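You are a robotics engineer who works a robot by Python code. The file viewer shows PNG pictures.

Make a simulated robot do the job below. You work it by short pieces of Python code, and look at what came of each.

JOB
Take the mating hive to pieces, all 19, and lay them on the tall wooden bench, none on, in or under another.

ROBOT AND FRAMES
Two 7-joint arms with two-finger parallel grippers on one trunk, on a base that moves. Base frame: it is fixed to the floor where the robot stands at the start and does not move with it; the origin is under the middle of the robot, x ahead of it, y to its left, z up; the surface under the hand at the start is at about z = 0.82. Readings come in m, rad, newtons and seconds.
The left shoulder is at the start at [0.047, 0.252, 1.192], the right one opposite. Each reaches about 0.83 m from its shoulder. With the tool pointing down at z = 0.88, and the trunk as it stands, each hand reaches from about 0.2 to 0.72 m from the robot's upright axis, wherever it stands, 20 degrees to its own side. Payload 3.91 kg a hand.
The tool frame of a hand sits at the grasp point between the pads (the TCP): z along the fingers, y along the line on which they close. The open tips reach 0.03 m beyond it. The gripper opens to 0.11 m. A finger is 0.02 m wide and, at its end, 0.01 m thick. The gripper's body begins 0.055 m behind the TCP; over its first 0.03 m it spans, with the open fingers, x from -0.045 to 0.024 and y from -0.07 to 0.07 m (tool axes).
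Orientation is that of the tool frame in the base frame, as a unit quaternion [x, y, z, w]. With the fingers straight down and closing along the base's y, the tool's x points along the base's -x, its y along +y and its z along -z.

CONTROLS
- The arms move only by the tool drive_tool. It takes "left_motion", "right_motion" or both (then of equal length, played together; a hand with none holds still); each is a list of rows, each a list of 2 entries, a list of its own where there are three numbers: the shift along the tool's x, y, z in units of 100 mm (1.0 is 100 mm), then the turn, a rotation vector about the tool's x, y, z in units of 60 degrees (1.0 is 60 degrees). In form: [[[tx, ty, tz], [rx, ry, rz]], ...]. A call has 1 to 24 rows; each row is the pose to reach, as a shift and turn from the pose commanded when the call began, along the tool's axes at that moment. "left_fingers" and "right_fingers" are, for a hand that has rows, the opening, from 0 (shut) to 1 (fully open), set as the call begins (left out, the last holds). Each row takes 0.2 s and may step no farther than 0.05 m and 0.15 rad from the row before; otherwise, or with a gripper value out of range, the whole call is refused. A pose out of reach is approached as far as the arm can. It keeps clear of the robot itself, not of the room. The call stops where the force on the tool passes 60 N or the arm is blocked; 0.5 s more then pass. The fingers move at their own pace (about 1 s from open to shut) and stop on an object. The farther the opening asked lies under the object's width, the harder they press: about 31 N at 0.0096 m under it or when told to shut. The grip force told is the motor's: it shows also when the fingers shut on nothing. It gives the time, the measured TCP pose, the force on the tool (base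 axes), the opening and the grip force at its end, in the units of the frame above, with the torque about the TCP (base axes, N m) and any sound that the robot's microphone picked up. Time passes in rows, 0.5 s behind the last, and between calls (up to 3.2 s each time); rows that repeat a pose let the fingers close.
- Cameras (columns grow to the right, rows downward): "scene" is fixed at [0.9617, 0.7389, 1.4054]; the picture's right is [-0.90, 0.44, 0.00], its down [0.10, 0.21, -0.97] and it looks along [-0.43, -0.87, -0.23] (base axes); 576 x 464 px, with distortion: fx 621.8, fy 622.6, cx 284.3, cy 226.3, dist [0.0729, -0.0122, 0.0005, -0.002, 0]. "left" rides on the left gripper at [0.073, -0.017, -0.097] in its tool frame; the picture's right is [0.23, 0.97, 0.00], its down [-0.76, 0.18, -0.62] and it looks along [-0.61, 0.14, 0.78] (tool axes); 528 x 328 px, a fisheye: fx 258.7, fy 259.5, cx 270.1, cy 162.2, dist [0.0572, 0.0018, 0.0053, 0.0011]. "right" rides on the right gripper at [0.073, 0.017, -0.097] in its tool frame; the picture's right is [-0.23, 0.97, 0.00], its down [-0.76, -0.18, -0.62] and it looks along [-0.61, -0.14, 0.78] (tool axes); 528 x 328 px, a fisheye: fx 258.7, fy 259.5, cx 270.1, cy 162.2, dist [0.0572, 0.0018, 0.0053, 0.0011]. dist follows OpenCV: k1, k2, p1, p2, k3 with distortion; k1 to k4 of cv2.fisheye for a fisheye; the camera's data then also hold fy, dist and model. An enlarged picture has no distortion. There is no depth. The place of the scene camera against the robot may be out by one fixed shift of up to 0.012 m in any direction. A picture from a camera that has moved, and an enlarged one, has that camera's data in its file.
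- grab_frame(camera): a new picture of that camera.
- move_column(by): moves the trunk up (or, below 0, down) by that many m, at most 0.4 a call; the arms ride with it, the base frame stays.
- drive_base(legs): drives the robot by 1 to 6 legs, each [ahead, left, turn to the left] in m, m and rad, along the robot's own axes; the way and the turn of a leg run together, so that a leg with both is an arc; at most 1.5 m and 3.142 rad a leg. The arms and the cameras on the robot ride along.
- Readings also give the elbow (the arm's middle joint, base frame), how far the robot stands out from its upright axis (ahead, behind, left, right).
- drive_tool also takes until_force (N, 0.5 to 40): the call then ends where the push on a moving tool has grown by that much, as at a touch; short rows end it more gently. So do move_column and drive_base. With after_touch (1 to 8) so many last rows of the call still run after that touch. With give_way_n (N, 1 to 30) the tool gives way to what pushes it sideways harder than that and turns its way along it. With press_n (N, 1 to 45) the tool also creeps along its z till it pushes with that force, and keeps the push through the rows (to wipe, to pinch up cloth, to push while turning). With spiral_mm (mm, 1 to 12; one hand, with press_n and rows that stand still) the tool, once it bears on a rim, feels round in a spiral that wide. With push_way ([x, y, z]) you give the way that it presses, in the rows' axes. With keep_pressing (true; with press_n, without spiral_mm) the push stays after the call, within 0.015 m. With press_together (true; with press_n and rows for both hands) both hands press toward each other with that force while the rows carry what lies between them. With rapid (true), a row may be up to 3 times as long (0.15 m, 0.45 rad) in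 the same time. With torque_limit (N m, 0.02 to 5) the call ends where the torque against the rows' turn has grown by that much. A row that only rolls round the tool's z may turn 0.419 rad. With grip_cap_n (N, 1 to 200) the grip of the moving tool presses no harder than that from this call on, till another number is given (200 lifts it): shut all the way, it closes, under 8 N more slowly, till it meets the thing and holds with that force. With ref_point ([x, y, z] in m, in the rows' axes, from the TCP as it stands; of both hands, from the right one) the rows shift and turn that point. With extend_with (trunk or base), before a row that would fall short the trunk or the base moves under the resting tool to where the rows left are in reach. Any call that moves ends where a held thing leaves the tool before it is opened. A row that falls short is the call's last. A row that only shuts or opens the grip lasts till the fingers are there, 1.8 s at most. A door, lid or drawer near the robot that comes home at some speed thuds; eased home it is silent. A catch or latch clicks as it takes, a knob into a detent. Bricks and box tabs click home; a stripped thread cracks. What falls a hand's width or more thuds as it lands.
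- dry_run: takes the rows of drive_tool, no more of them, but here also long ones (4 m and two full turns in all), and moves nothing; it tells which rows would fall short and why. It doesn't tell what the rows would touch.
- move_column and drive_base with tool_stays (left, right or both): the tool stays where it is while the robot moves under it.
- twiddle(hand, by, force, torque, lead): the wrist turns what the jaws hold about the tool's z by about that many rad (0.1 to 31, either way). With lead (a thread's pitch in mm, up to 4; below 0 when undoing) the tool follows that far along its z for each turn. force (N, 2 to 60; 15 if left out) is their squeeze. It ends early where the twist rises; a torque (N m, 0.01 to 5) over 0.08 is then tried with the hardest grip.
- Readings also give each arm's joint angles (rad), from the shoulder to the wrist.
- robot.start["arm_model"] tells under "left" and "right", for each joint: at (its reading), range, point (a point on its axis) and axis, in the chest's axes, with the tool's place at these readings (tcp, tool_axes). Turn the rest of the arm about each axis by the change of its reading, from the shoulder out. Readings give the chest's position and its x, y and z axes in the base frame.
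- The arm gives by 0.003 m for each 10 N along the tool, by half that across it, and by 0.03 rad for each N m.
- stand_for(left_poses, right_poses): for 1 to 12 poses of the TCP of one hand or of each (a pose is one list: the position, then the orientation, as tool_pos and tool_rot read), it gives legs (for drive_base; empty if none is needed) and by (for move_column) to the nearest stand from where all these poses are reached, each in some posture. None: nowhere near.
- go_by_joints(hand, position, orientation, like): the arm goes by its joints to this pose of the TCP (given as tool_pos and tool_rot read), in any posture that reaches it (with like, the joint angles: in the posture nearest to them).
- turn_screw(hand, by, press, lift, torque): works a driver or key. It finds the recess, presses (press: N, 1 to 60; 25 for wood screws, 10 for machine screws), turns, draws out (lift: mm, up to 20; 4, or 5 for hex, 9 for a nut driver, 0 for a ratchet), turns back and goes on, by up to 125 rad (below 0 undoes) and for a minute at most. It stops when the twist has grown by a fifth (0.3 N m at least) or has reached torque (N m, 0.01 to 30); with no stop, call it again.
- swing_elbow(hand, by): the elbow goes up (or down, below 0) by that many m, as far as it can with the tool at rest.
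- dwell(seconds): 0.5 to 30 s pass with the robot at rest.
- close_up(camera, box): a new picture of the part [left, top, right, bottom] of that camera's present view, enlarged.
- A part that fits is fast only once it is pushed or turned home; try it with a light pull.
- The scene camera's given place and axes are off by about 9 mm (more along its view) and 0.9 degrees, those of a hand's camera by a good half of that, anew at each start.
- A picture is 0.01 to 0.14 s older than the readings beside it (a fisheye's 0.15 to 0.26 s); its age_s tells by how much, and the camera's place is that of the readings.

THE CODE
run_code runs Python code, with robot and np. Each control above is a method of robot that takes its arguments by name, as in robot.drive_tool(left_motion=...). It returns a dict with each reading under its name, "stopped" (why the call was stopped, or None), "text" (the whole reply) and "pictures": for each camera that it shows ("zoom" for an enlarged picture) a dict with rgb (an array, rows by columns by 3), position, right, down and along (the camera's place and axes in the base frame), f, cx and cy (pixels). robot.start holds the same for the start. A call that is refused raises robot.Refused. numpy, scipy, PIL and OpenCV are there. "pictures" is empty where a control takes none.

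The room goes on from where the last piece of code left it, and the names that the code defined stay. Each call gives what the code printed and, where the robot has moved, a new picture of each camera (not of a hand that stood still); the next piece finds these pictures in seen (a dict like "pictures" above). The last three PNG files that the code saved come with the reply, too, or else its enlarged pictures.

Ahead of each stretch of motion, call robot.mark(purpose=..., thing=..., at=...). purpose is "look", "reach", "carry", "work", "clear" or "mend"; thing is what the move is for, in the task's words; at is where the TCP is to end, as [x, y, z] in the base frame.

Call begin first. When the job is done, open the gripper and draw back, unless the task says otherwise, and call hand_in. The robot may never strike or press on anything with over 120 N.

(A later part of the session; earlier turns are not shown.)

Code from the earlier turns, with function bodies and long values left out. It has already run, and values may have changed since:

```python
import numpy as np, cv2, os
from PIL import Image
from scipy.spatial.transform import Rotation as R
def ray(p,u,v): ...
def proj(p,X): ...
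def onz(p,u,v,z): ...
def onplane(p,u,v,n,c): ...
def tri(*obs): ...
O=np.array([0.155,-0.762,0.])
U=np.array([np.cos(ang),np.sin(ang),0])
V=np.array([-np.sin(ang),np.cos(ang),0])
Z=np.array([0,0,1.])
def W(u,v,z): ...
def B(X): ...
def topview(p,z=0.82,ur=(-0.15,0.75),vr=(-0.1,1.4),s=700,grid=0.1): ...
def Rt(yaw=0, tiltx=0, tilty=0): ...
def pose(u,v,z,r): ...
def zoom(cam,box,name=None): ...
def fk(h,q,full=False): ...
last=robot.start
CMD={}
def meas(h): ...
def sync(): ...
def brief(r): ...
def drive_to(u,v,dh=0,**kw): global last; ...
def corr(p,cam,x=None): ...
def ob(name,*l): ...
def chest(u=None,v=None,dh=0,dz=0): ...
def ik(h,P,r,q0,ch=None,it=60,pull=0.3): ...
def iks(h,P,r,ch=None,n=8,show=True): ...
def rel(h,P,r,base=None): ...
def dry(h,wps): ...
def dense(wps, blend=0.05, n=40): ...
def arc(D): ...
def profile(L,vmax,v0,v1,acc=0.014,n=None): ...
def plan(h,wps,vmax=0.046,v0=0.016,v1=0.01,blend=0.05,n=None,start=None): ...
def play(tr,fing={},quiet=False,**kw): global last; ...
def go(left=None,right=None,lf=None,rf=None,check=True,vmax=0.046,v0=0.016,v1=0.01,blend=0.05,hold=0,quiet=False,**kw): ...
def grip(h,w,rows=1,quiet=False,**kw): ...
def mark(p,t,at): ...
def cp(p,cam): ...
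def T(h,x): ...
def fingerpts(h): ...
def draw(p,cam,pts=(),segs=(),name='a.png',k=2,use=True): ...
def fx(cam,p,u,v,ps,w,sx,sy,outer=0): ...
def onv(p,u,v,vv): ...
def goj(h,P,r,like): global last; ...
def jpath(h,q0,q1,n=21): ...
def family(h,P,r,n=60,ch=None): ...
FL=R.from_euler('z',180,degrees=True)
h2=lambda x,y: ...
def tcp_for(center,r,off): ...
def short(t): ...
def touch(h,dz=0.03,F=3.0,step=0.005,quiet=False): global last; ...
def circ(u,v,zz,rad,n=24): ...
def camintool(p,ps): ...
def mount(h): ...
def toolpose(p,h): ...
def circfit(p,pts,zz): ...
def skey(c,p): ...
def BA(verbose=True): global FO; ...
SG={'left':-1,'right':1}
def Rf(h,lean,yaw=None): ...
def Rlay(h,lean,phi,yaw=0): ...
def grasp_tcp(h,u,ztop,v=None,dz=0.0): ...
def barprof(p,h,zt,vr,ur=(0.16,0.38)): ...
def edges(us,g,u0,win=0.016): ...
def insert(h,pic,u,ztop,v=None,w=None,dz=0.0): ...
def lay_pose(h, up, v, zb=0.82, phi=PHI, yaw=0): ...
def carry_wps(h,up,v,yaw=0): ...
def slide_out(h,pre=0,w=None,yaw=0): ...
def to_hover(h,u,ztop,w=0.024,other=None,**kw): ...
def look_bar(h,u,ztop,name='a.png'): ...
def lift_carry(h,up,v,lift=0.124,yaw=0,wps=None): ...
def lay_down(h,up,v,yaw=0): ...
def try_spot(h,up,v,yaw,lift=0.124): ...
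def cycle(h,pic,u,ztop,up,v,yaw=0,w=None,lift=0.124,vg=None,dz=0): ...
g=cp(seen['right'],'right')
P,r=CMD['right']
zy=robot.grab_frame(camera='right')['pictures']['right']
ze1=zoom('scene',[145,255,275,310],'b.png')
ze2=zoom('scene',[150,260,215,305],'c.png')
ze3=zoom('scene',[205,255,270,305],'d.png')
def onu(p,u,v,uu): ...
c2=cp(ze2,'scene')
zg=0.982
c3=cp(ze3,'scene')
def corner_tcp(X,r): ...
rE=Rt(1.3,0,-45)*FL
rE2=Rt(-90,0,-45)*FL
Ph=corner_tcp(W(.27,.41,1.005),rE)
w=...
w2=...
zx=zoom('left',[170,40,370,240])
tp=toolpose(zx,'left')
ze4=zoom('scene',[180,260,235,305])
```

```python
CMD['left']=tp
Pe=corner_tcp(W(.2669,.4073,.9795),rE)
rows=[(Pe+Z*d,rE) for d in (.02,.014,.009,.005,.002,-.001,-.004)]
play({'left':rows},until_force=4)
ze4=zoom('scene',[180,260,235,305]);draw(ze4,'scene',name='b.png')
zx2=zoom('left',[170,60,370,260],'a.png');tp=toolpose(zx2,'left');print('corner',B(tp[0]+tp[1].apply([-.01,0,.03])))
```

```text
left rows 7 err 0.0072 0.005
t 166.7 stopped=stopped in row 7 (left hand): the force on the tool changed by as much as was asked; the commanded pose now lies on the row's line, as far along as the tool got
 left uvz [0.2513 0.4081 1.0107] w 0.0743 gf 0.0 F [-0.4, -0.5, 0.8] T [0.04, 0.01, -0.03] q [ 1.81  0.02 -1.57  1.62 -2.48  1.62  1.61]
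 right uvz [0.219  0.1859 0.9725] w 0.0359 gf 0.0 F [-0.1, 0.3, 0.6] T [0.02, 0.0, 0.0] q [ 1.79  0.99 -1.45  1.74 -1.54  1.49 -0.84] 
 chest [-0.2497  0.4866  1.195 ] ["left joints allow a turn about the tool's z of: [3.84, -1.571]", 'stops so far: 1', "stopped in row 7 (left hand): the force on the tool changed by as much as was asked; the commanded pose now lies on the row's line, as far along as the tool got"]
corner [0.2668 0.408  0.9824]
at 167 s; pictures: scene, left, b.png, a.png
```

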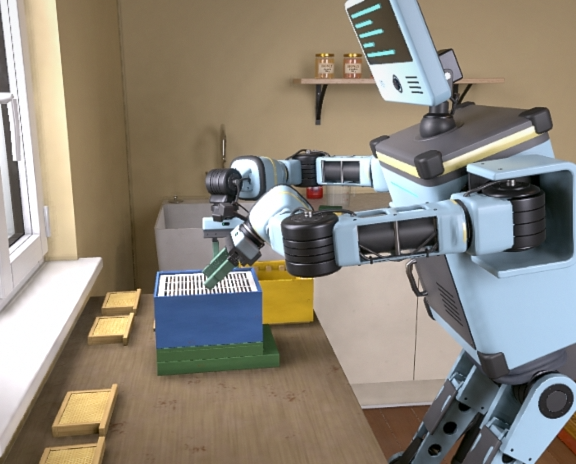

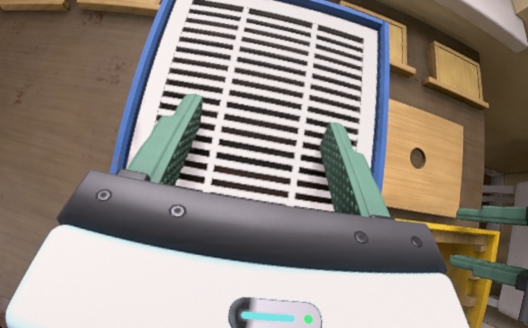

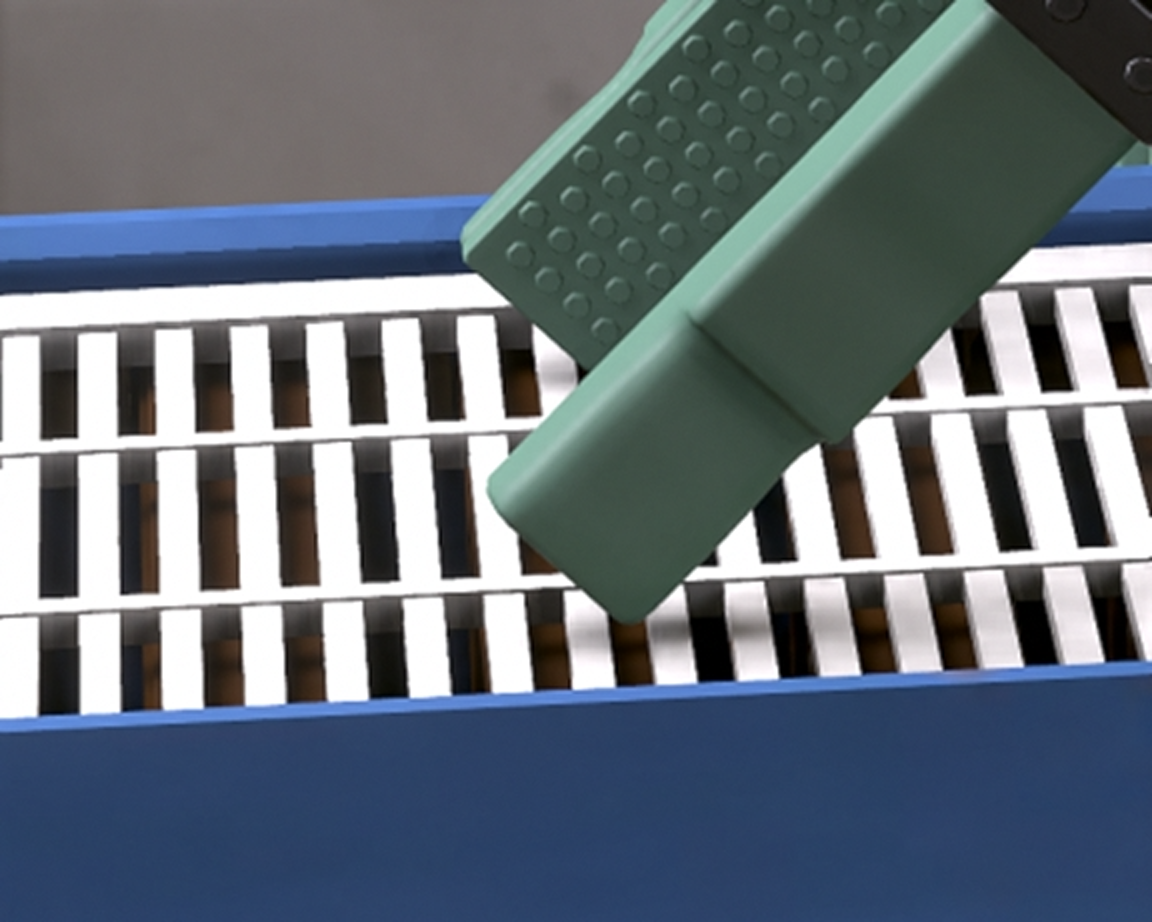

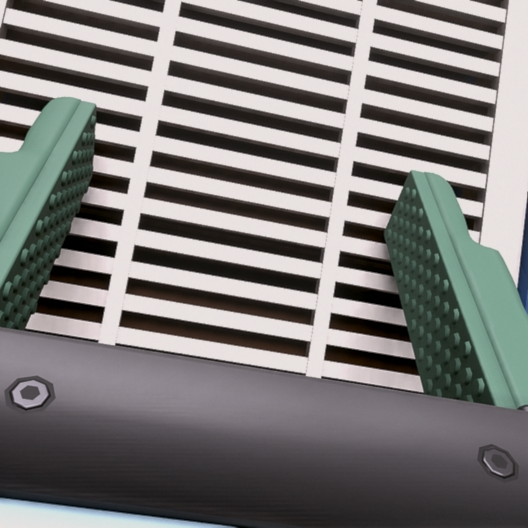

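```python
P,r=CMD['left']
play({'left':[(P-0.0015*Z,r),(P-0.003*Z,r),(P-0.003*Z,r)]})
ze4=zoom('scene',[180,260,235,305]);draw(ze4,'scene',name='b.png')
zx2=zoom('left',[170,60,370,260],'a.png');tp=toolpose(zx2,'left');print('corner',B(tp[0]+tp[1].apply([-.01,0,.03])))
```

```text
left rows 3 err 0.0029 0.005
t 167.4 stopped=None
 left uvz [0.2512 0.4086 1.0106] w 0.0738 gf 0.0 F [0.1, -0.1, 6.4] T [0.02, -0.1, -0.09] q [ 1.81  0.02 -1.57  1.63 -2.49  1.62  1.61]
 right uvz [0.219  0.1841 0.9736] w 0.0359 gf 0.0 F [0.3, -0.2, 0.7] T [0.04, 0.02, 0.02] q [ 1.79  0.99 -1.45  1.74 -1.55  1.49 -0.84] 
 chest [-0.2502  0.4867  1.1952] ["left joints allow a turn about the tool's z of: [3.84, -1.571]", 'stops so far: 1']
corner [0.2663 0.4078 0.9827]
at 167 s; pictures: scene, b.png, a.png
```

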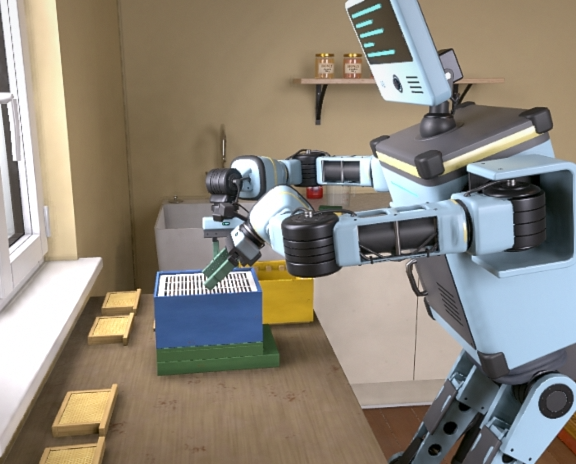

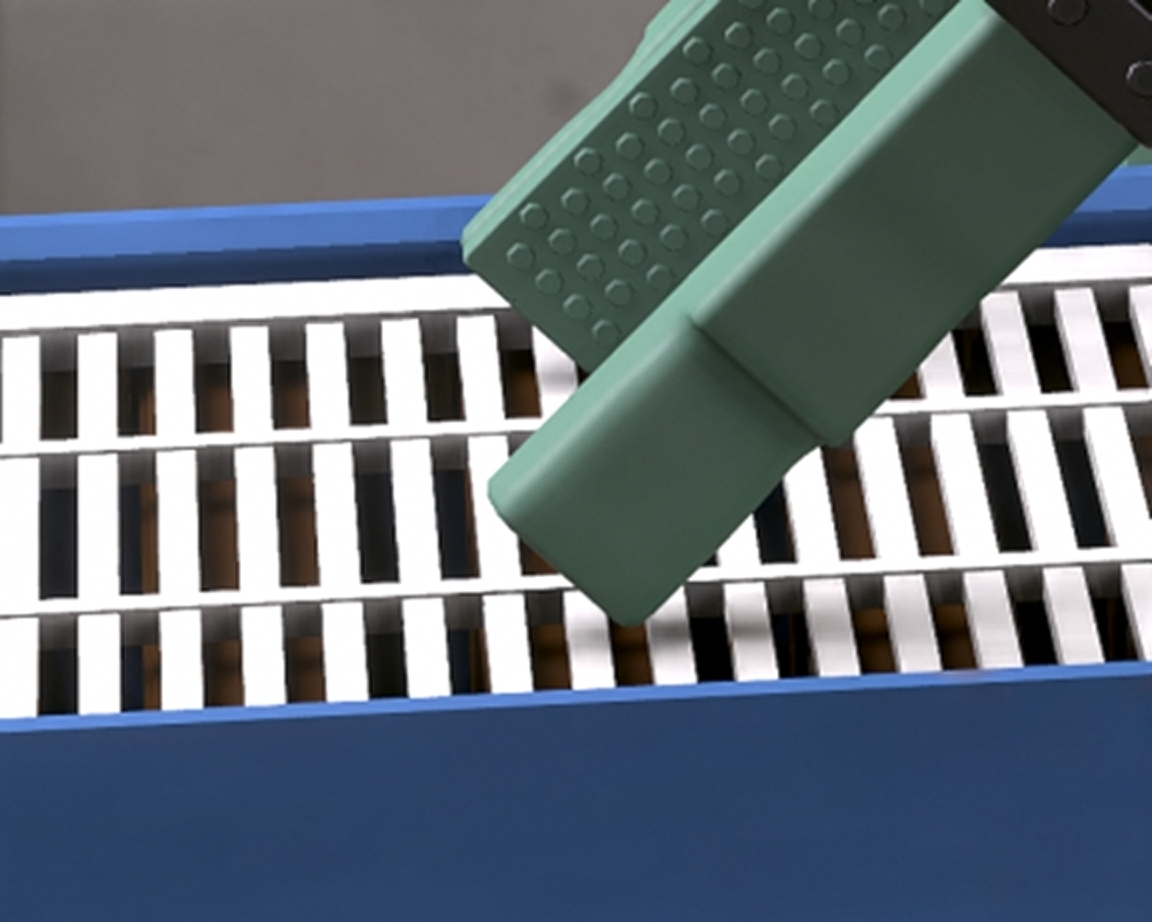

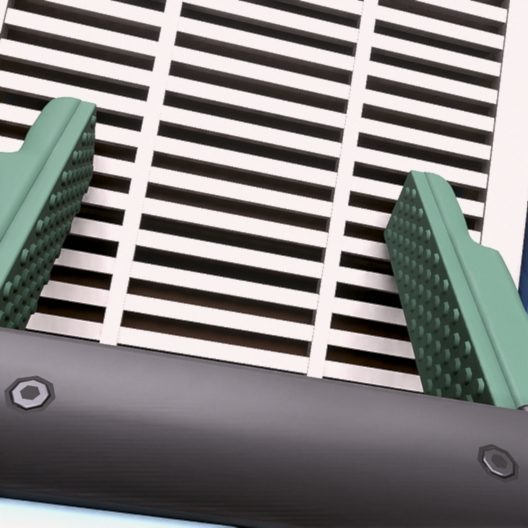

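```python
P,r=CMD['left']
play({'left':[(P+0.0015*Z,r)]*2},{'left':0.045})
ze4=zoom('scene',[180,260,235,305]);draw(ze4,'scene',name='b.png')
zx2=zoom('left',[170,60,370,260],'a.png')
```

```text
left rows 2 err 0.0021 0.010
t 168.0 stopped=None
 left uvz [0.252  0.4094 1.0107] w 0.0451 gf 0.0 F [-0.3, -0.8, 4.3] T [0.01, -0.13, 0.02] q [ 1.81  0.02 -1.57  1.63 -2.49  1.62  1.62]
 right uvz [0.2189 0.1842 0.9734] w 0.0359 gf 0.0 F [-0.8, 0.4, 0.6] T [-0.04, -0.01, 0.0] q [ 1.79  0.99 -1.45  1.74 -1.55  1.49 -0.84] 
 chest [-0.2502  0.4867  1.1951] ["left joints allow a turn about the tool's z of: [3.84, -1.571]", 'stops so far: 1']
at 168 s; pictures: scene, left, b.png, a.png
```

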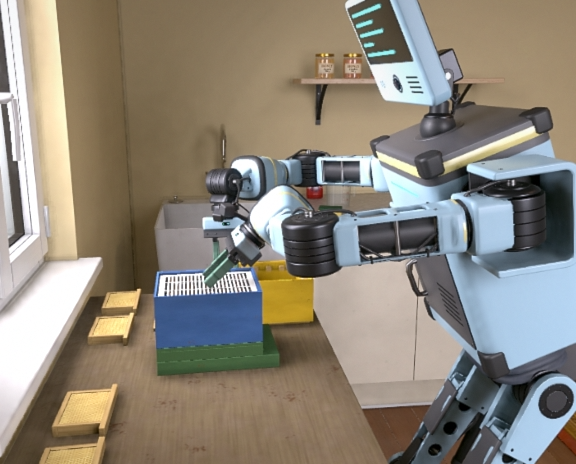

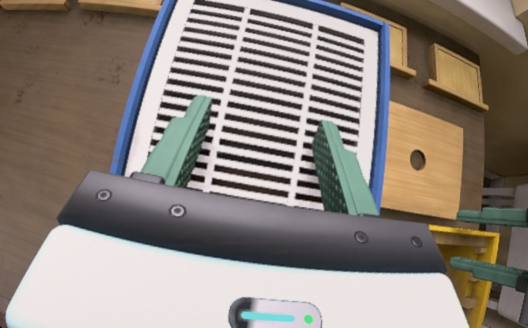

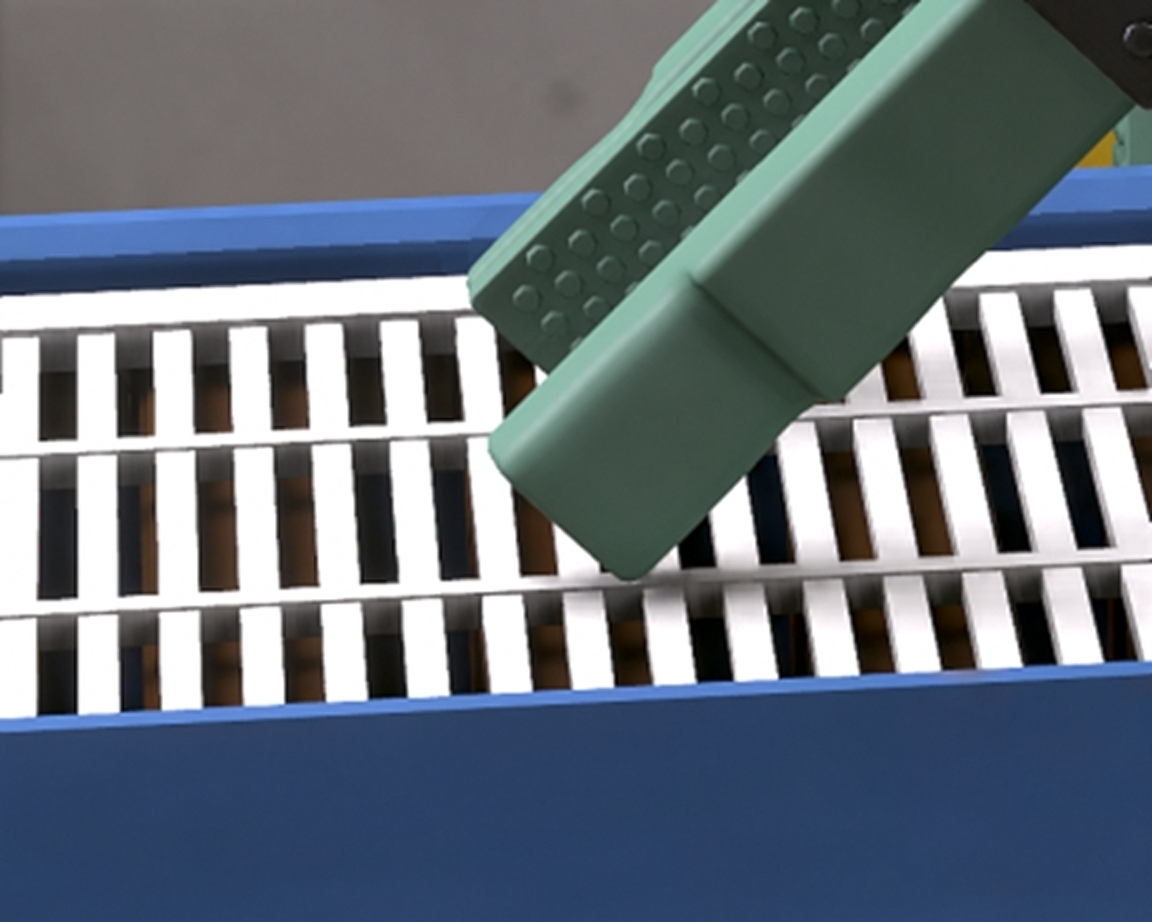

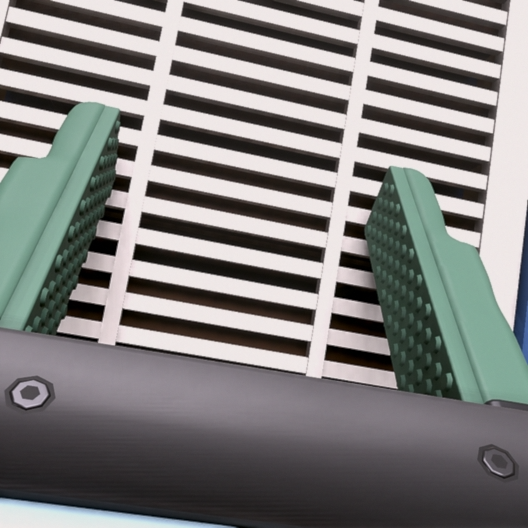

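```python
Image.fromarray(topview(cp(seen['scene'],'scene'),z=.839,ur=(.38,.58),vr=(0.50,0.80),s=2500,grid=0.02)).save('b.png')
CMD['left']=toolpose(robot.grab_frame(camera='left')['pictures']['left'],'left');P,r=CMD['left']
rD=Rt(0,0,-45)*FL;Pd=corner_tcp(W(.485,.635,.853),rD)
mark('mend','frame of the mating hive, as a prop to raise the queen excluder',corner_tcp(W(.485,.635,.838),rD))
ok=go(left=[(P+0.04*Z,r,0.02),(W(.34,.60,1.04),rD,0.06),(Pd+0.04*Z-0.015*U,rD,0.03),(Pd,rD)],lf=0.072)
zd1=zoom('left',[140,20,400,240]);tp=toolpose(zd1,'left');print('corner',B(tp[0]+tp[1].apply([-.01,0,.03])))
Image.fromarray(topview(cp(zd1,'left'),z=.839,ur=(.42,.56),vr=(0.53,0.74),s=4000,grid=0.01)).save('a.png')
```

```text
left rows 13 err 0.0016 0.007
t 171.1 stopped=None
 left uvz [0.4702 0.634  0.8802] w 0.0720 gf 0.1 F [0.6, 1.2, 0.2] T [-0.03, 0.04, -0.01] q [ 1.64  0.27 -1.56  0.92 -2.42  0.79  1.01]
 right uvz [0.2194 0.1842 0.9736] w 0.0359 gf 0.0 F [-0.6, -0.4, 0.4] T [0.0, -0.04, 0.01] q [ 1.79  0.99 -1.45  1.74 -1.54  1.49 -0.84] 
 chest [-0.2484  0.4864  1.1943] ["left joints allow a turn about the tool's z of: [4.363, -2.269]", 'stops so far: 1']
corner [0.4845 0.6342 0.852 ]
at 171 s; pictures: scene, left, b.png, a.png
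```

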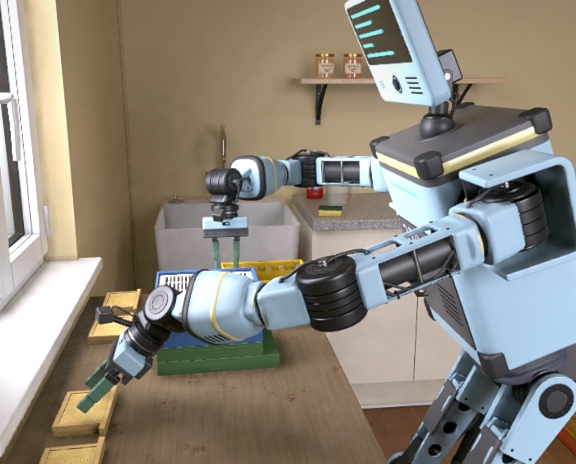

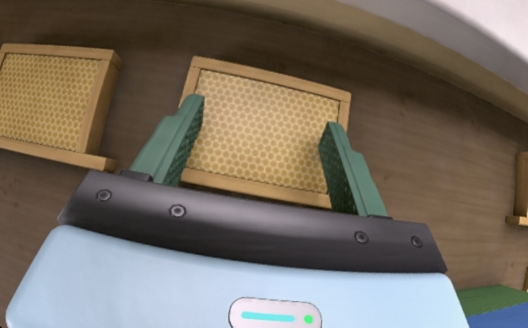

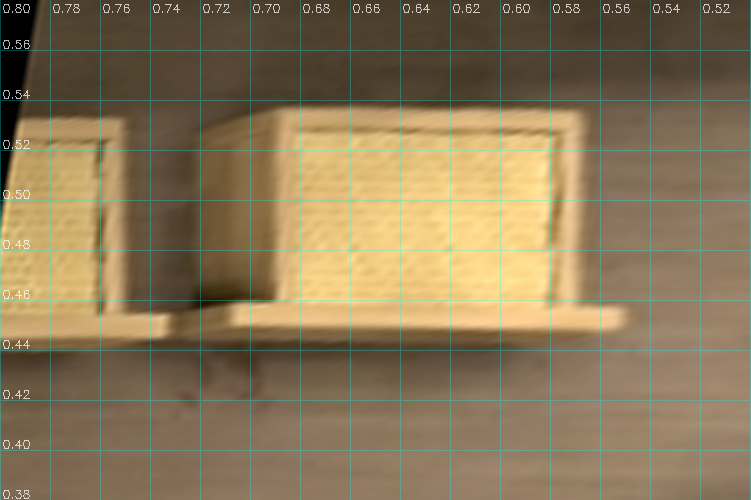

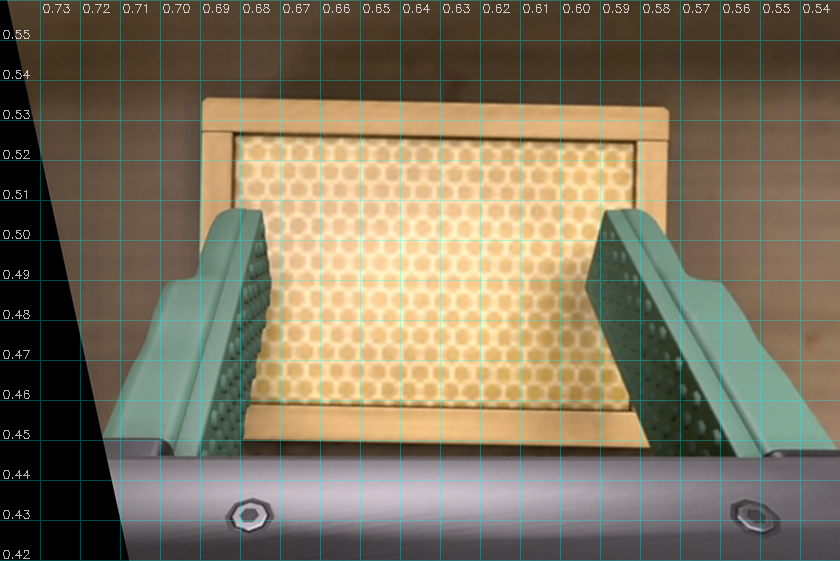

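```python
CMD['left']=tp
Pd=corner_tcp(W(.487,.6315,.846),rD);play({'left':[(Pd,rD)]},quiet=True)
t=touch('left',0.016,3,step=0.004,quiet=True)
tp=toolpose(robot.grab_frame(camera='left')['pictures']['left'],'left');cz=B(tp[0]+tp[1].apply([-.01,0,.03]));print(t,cz,B(meas('left')[0]+meas('left')[1].apply([-.01,0,.03])))
CMD['left']=tp
def drag_pose(u,v,yaw): r=Rt(yaw,0,-45)*FL;return corner_tcp(W(u,v,cz[2]),r),r
tr=plan('left',[drag_pose(.39,.632,-2)+(0.03,),drag_pose(.26,.63,-45)+(0.04,),drag_pose(.118,.625,-90)],vmax=0.036,v0=0.008,v1=0.008)
print(len(tr),robot.dry_run(left_motion=[rel('left',*x) for x in tr[:24]])['text'])
```

```text
True [0.4885 0.6316 0.8386] [0.488  0.632  0.8379]
20 every row is in reach
at 173 s; pictures: scene, left
```

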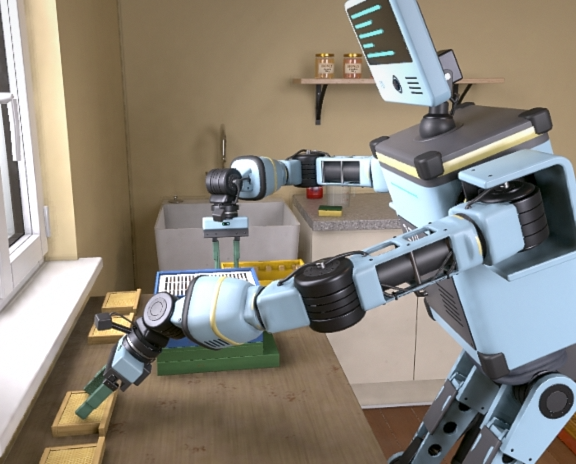

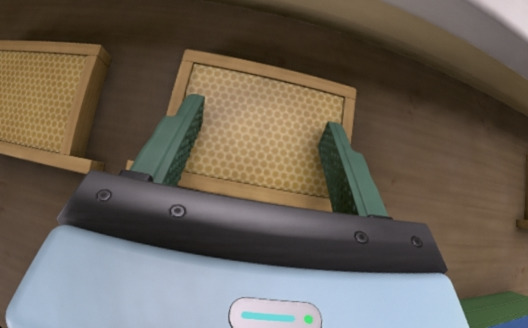

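```python
mark('mend','frame of the mating hive, as a prop to raise the queen excluder',tr[-1][0])
def pway(h): return list(map(float,CMD[h][1].inv().apply(-Z)))
P,r=CMD['left']
play({'left':[(P,r)]+tr[:5]},press_n=5,push_way=pway('left'))
```

```text
left rows 6 err 0.0026 0.010
t 174.7 stopped=None
 left uvz [0.3548 0.6362 0.8679] w 0.0720 gf 0.0 F [1.4, 0.9, 4.4] T [-0.04, -0.06, 0.09] q [ 1.55  0.58 -1.57  1.57 -2.65  0.92  1.19]
 right uvz [0.2189 0.1843 0.9737] w 0.0359 gf 0.1 F [-0.3, -0.1, -0.5] T [0.02, 0.0, -0.04] q [ 1.79  0.99 -1.45  1.74 -1.54  1.49 -0.84] 
 chest [-0.2489  0.4866  1.1943] ["left joints allow a turn about the tool's z of: [5.061, -2.443]", 'stops so far: 1']
at 175 s; pictures: scene, left
```

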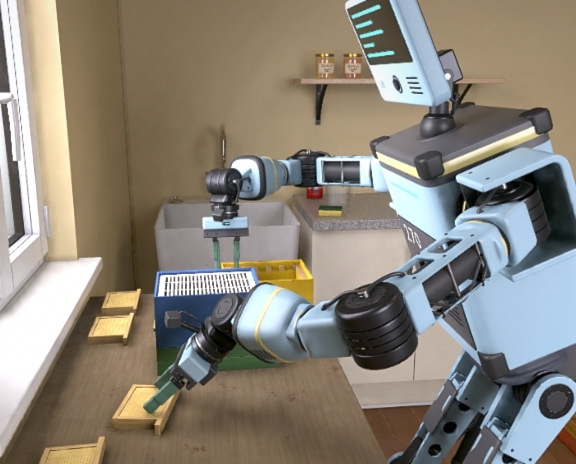

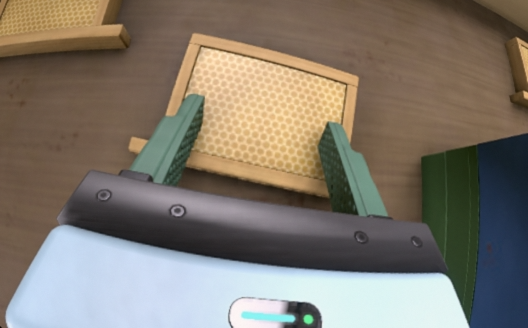

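```python
g=cp(seen['left'],'left');print([B(onz(g,*p,.8385))[:2] for p in ((195,33),(359,77))],B(toolpose(seen['left'],'left')[0]+CMD['left'][1].apply([-.01,0,.03])))
tr=plan('left',[drag_pose(.26,.635,-45)+(0.04,),drag_pose(.118,.633,-88)],vmax=0.036,v0=0.01,v1=0.008)
play({'left':tr},press_n=5,push_way=pway('left'))
zd2=zoom('left',[110,0,420,240]);tp=toolpose(zd2,'left');print('corner',B(tp[0]+tp[1].apply([-.01,0,.03])))
Image.fromarray(topview(cp(zd2,'left'),z=.8385,ur=(0,.24),vr=(0.48,0.72),s=3500,grid=0.02)).save('a.png')
```

```text
[array([0.4412, 0.6764]), array([0.4165, 0.5615])] [0.3699 0.6315 0.8398]
left rows 15 err 0.0037 0.007
t 178.0 stopped=None
 left uvz [0.1178 0.6506 0.8655] w 0.0718 gf 0.0 F [2.2, -0.6, 5.6] T [-0.05, 0.11, 0.04] q [ 1.76  1.04 -1.96  2.01 -1.2   0.5  -0.98]
 right uvz [0.2192 0.1842 0.9736] w 0.0359 gf 0.0 F [-0.4, -0.6, 0.0] T [0.02, -0.04, -0.01] q [ 1.79  0.99 -1.45  1.74 -1.54  1.49 -0.84] 
 chest [-0.2485  0.4865  1.1942] ["left joints allow a turn about the tool's z of: [2.094, -4.712]", 'stops so far: 1']
corner [0.1186 0.6346 0.8381]
at 178 s; pictures: scene, left, a.png
```

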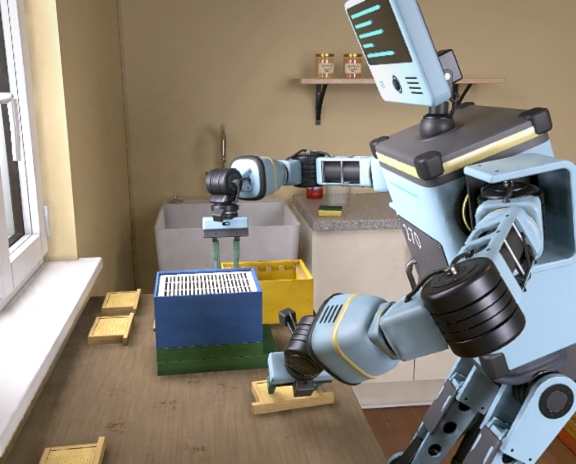

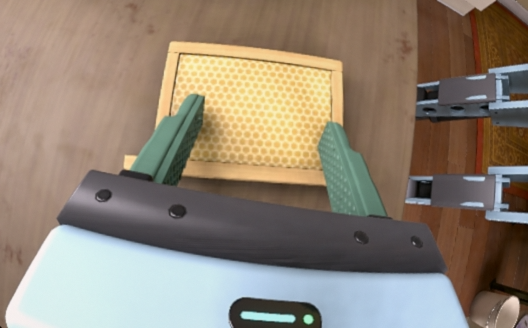

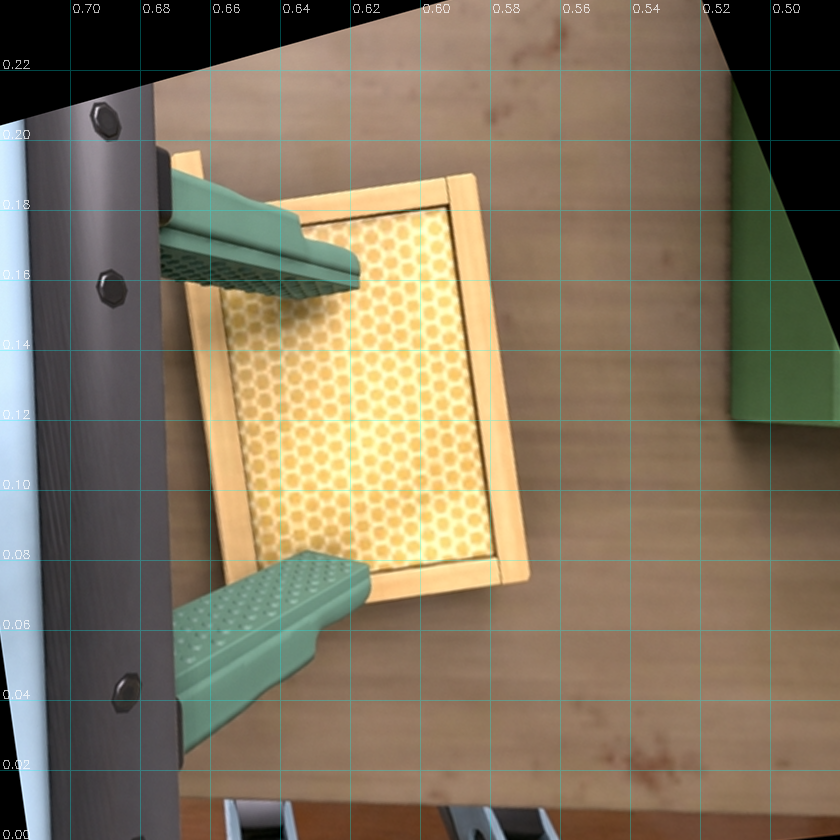

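```python
CMD['left']=tp
tr=plan('left',[drag_pose(.1157,.6364,-96.5)],vmax=0.02,v0=0.015,v1=0.01)
play({'left':tr},press_n=5,push_way=pway('left'),quiet=True)
zd2=zoom('left',[110,0,420,240]);tp=toolpose(zd2,'left')
Image.fromarray(topview(cp(zd2,'left'),z=.8385,ur=(0,.24),vr=(0.48,0.72),s=3500,grid=0.02)).save('a.png')
CMD['left']=tp;CMD['right']=toolpose(robot.grab_frame(camera='right')['pictures']['right'],'right')
P,r=CMD['left']
rPl=Rt(90,0,-8)*FL;rPl2=Rt(75,0,-8)*FL
wl=[(P+0.05*Z,r,0.02),(W(.21,.80,1.03),Rt(-90,0,-15)*FL)]
wr=[(W(.16,.08,.995),rPl,0.04),(W(.052,.037,.93),rPl,0.03),(W(.052,.037,.885),rPl)]
print(short(dry('right',[x[:2] for x in wr]+[(W(.052,.037,.857),rPl),(W(.06,.05,1.0),rPl),(W(.08,.3,1.0),rPl),(W(.09,.55,.98),rPl),(W(.118,.63,.875),rPl)])))
print(short(dry('right',[x[:2] for x in wr]+[(W(.052,.037,.857),rPl),(W(.1,.05,1.02),rPl),(W(.18,.3,1.07),rPl),(W(.15,.55,1.06),rPl),(W(.118,.63,.875),rPl)])))
```

```text
OK
OK
at 179 s; pictures: scene, left, a.png
```

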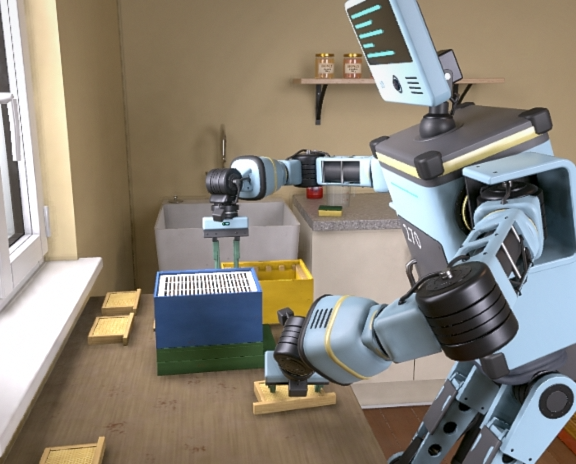

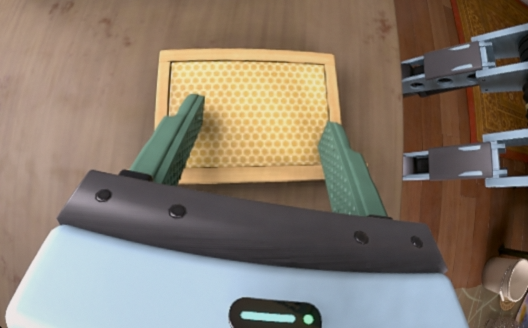

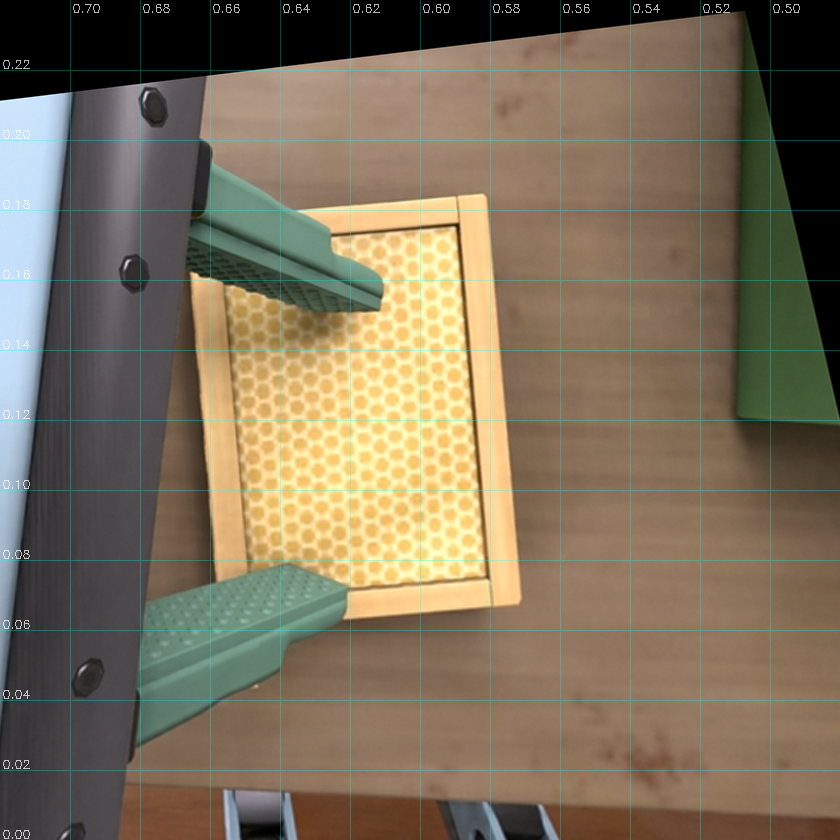

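```python
rPl=Rt(90,0,-22)*FL
Pp=W(.052,.038,.857)-0.0072*V
wr=[(W(.16,.085,1.0),Rt(90,0,-15)*FL,0.04),(Pp+0.09*Z,rPl,0.03),(Pp+0.025*Z,rPl)]
mark('mend','plug of the mating hive, as a prop to raise the queen excluder',Pp)
ok=go(left=wl,right=wr,rf=0.062,lf=0.1)
zp=zoom('right',[170,40,370,220]);tp=toolpose(zp,'right');print(B(tp[0]))
Image.fromarray(topview(cp(zp,'right'),z=.8345,ur=(0,.11),vr=(-0.02,0.1),s=5000,grid=0.01)).save('a.png')
zl7=robot.grab_frame(camera='left')['pictures']['left']
Image.fromarray(topview(cp(seen['scene'],'scene'),z=.8385,ur=(0,.24),vr=(0.48,0.72),s=2500,grid=0.02)).save('b.png')
```

```text
left rows 10 err 0.0018 0.010
right rows 10 err 0.0011 0.003
t 181.5 stopped=None
 left uvz [0.2095 0.8006 1.0284] w 0.0997 gf 0.0 F [0.1, -0.2, 0.7] T [0.03, 0.04, 0.04] q [ 2.24  1.06 -1.89  1.76 -1.23  1.34 -0.94]
 right uvz [0.0519 0.0313 0.881 ] w 0.0620 gf 0.1 F [-0.8, 0.2, -0.4] T [-0.01, 0.02, -0.02] q [ 1.48  1.64 -1.54  1.93 -1.28  1.08 -1.44] 
 chest [-0.2474  0.4878  1.1936] ["left joints allow a turn about the tool's z of: [2.094, -4.014]", "right joints allow a turn about the tool's z of: [4.363, -1.571]", 'stops so far: 1']
[0.0509 0.0308 0.8813]
at 181 s; pictures: scene, right, left, a.png, b.png
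```

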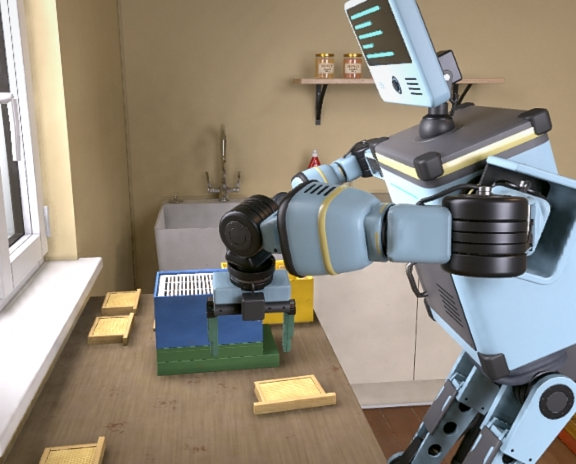

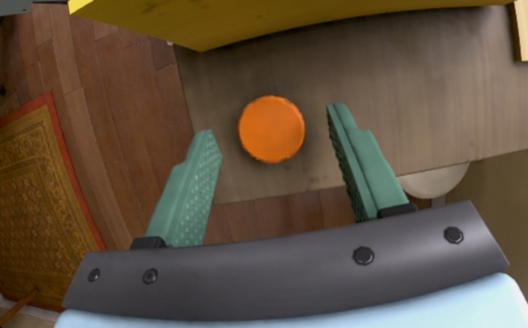

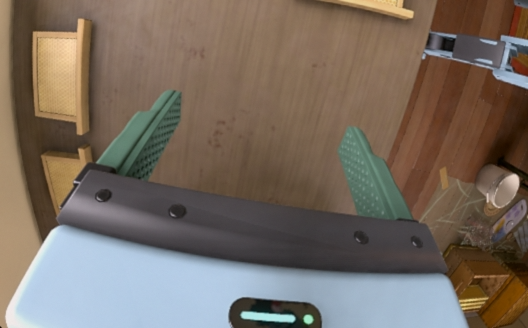

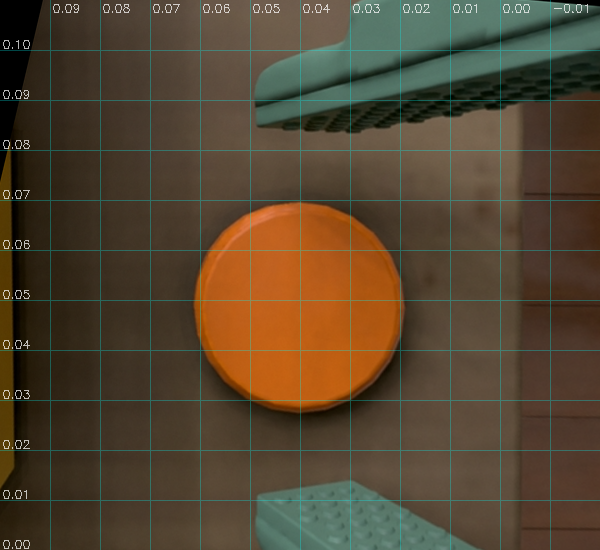

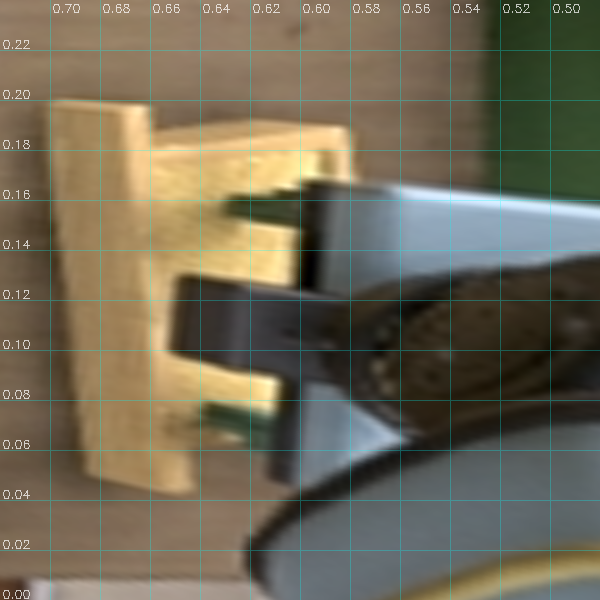

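```python
CMD['right']=tp
Pp=W(.0485,.033,.856)
ok=go(right=[(Pp,rPl)],rf=0.054,vmax=0.012,v0=0.01,v1=0.005,quiet=True)
grip('right',0,quiet=True);print(last['right_width'])
Pq=W(.1215,.629,.875);mark('mend','plug of the mating hive, as a prop to raise the queen excluder',Pq)
ok=ok and 0.038<last['right_width']<0.043 and go(right=[(W(.06,.02,1.0),rPl,0.04),(W(.085,.3,1.01),rPl,0.08),(W(.11,.60,.98),rPl,0.06),(Pq+0.01*Z,rPl)],v0=0.008,v1=0.007)
zp=zoom('right',[110,0,420,240]);tp=toolpose(zp,'right');print(B(tp[0]))
Image.fromarray(topview(cp(zp,'right'),z=.8385,ur=(0,.24),vr=(0.5,0.74),s=3500,grid=0.02)).save('a.png')
```

```text
0.0399
right rows 21 err 0.0033 0.006
t 188.2 stopped=None
 left uvz [0.2096 0.8002 1.0287] w 0.0997 gf 0.0 F [0.4, -0.9, 0.4] T [-0.03, -0.02, 0.02] q [ 2.24  1.06 -1.89  1.76 -1.23  1.34 -0.94]
 right uvz [0.1239 0.6298 0.8871] w 0.0399 gf 31.1 F [-0.3, -0.2, 0.8] T [-0.04, -0.03, 0.01] q [ 1.64  0.04 -1.61  1.57 -1.87  1.13 -0.02] 
 chest [-0.2505  0.4871  1.1943] ["right joints allow a turn about the tool's z of: [3.491, -2.967]", 'stops so far: 1']
[0.1216 0.6288 0.8865]
at 188 s; pictures: scene, right, a.png
```

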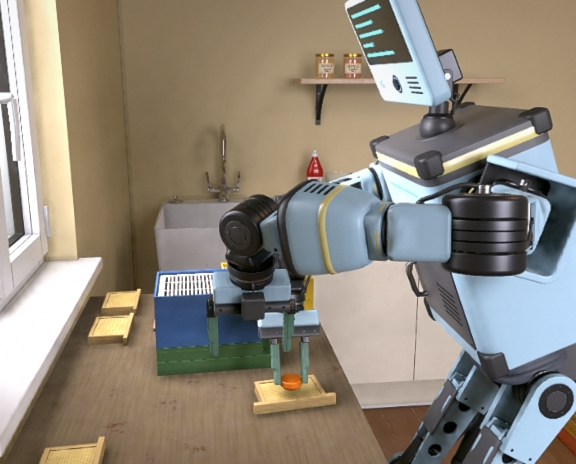

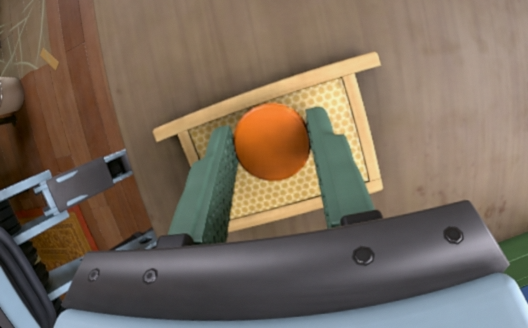

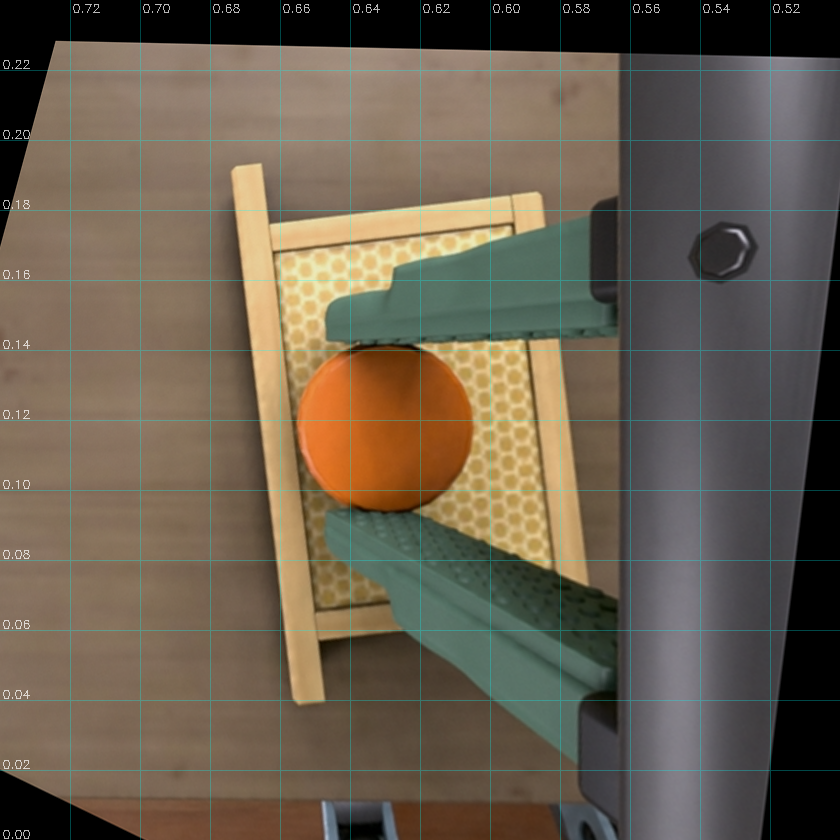

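```python
CMD['right']=tp;P,r=tp
play({'right':[(P+0.003*V-0.0008*U-0.004*Z,r)]},quiet=True)
t=touch('right',0.014,3,step=0.004,quiet=True);print(t,B(meas('right')[0]))
P,r=CMD['right'];mark('clear','plug of the mating hive',P+0.07*Z)
if t: play({'right':[(P,r),(P,r),(P+0.008*Z,r),(P+0.03*Z,r),(P+0.07*Z,r)]},{'right':0.1},quiet=True)
zp=zoom('right',[110,0,420,240])
Image.fromarray(topview(cp(zp,'right'),z=.8385,ur=(0,.24),vr=(0.5,0.74),s=3500,grid=0.02)).save('a.png')
Image.fromarray(topview(cp(zp,'right'),z=.8525,ur=(0.08,.16),vr=(0.6,0.68),s=6000,grid=0.01)).save('b.png')
zs18=zoom('scene',[240,360,350,430],'c.png')
```

```text
True [0.1223 0.6327 0.8753]
at 192 s; pictures: scene, right, a.png, b.png, c.png
```

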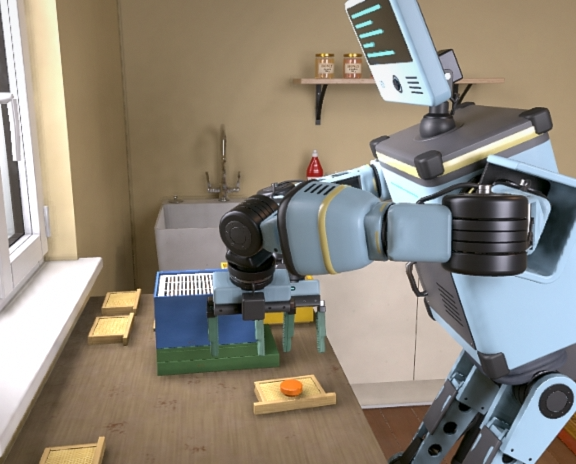

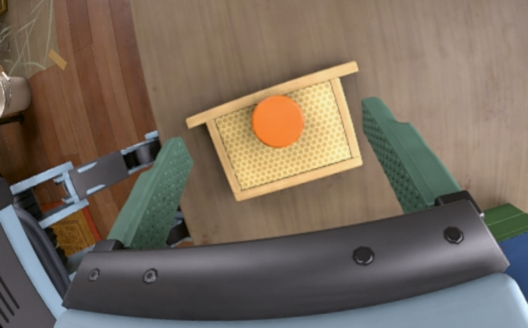

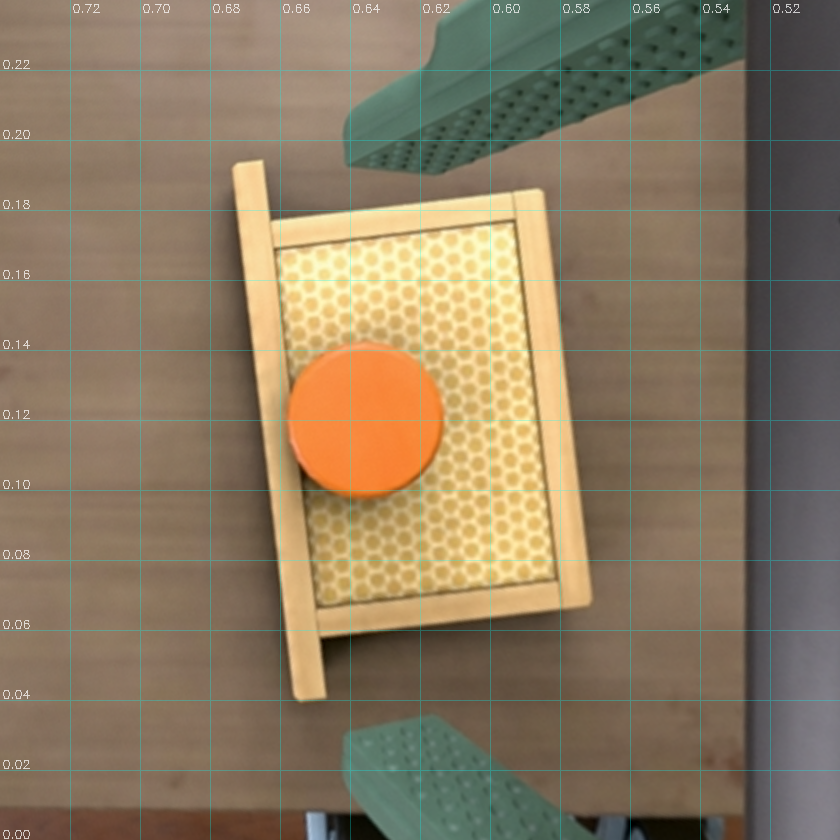

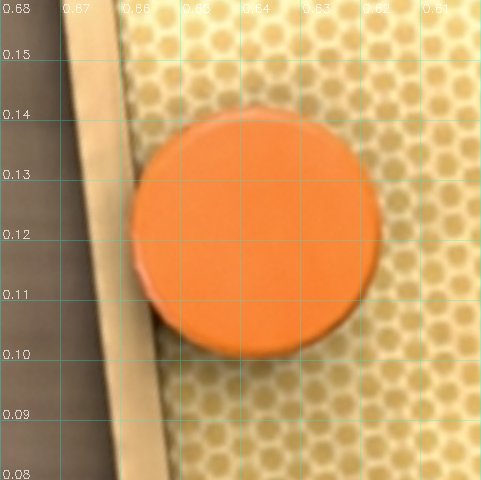

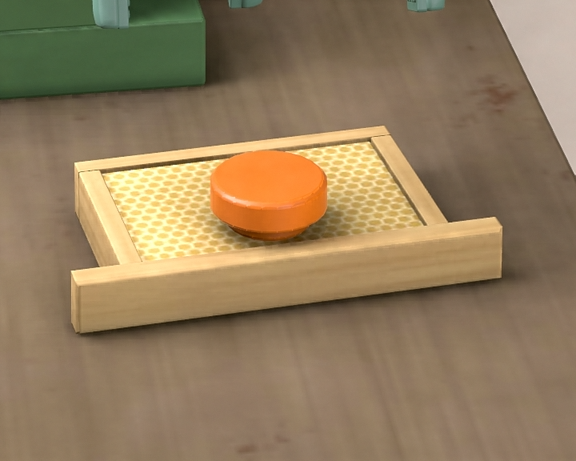

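```python
CMD['right']=toolpose(zp,'right');CMD['left']=toolpose(zl7,'left')
def side_pose(h,cu,cv,cz,yaw,gap):
    r=Rt(yaw+SG[h]*90,0,-22)*FL;n=R.from_euler('z',yaw,degrees=True).apply(V)*(-SG[h])
    return W(cu,cv,cz)+n*(0.0848+gap)-r.apply([0.01,0,0.03]),r
Lp=side_pose('left',.2705,.4095,.955,1.3,0.008);Rp=side_pose('right',.2705,.4095,.955,1.3,0.008)
print(B(Lp[0]),B(Rp[0]))
P,r=CMD['right']
wr=[(W(.13,.57,1.05),r,0.05),(Rp[0]+0.075*Z,Rp[1],0.04),Rp]
wl=[(Lp[0]+0.14*V+0.03*Z,Lp[1],0.05),Lp]
mark('reach','blue box of the mating hive',Rp[0])
ok=go(left=wl,right=wr,lf=0.1,rf=0.1,v1=0.007)
zqL=zoom('left',[100,0,440,240]);zqR=zoom('right',[100,0,440,240])
for h,p,nm in (('left',zqL,'a.png'),('right',zqR,'b.png')):
    tp=toolpose(p,h);print(h,'corner',B(tp[0]+tp[1].apply([.01,0,.03])))
    Image.fromarray(topview(cp(p,h),z=.9885,ur=(.15,.39),vr=(0.44,0.54) if h=='left' else (.28,.38),s=3500,grid=0.01)).save(nm)
```

```text
[0.2679 0.5228 0.9791] [0.2731 0.2962 0.9791]
left rows 14 err 0.0032 0.007
right rows 14 err 0.0052 0.003
t 195.5 stopped=None
 left uvz [0.2656 0.5241 0.9809] w 0.0997 gf 0.1 F [0.5, 0.8, 0.4] T [0.0, -0.02, -0.06] q [ 2.06  0.39 -1.84  1.46 -1.23  1.03 -0.58]
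 right uvz [0.2746 0.301  0.9801] w 0.0997 gf 0.0 F [0.3, -0.1, 0.5] T [-0.02, 0.03, -0.01] q [ 1.71  0.71 -1.31  1.5  -1.47  1.41 -0.85] 
 chest [-0.2506  0.487   1.1944] ["left joints allow a turn about the tool's z of: [2.443, -4.014]", "right joints allow a turn about the tool's z of: [3.84, -2.094]", 'stops so far: 1']
left corner [0.2669 0.5026 0.9578]
right corner [0.2741 0.3217 0.9566]
at 195 s; pictures: scene, right, left, a.png, b.png
```

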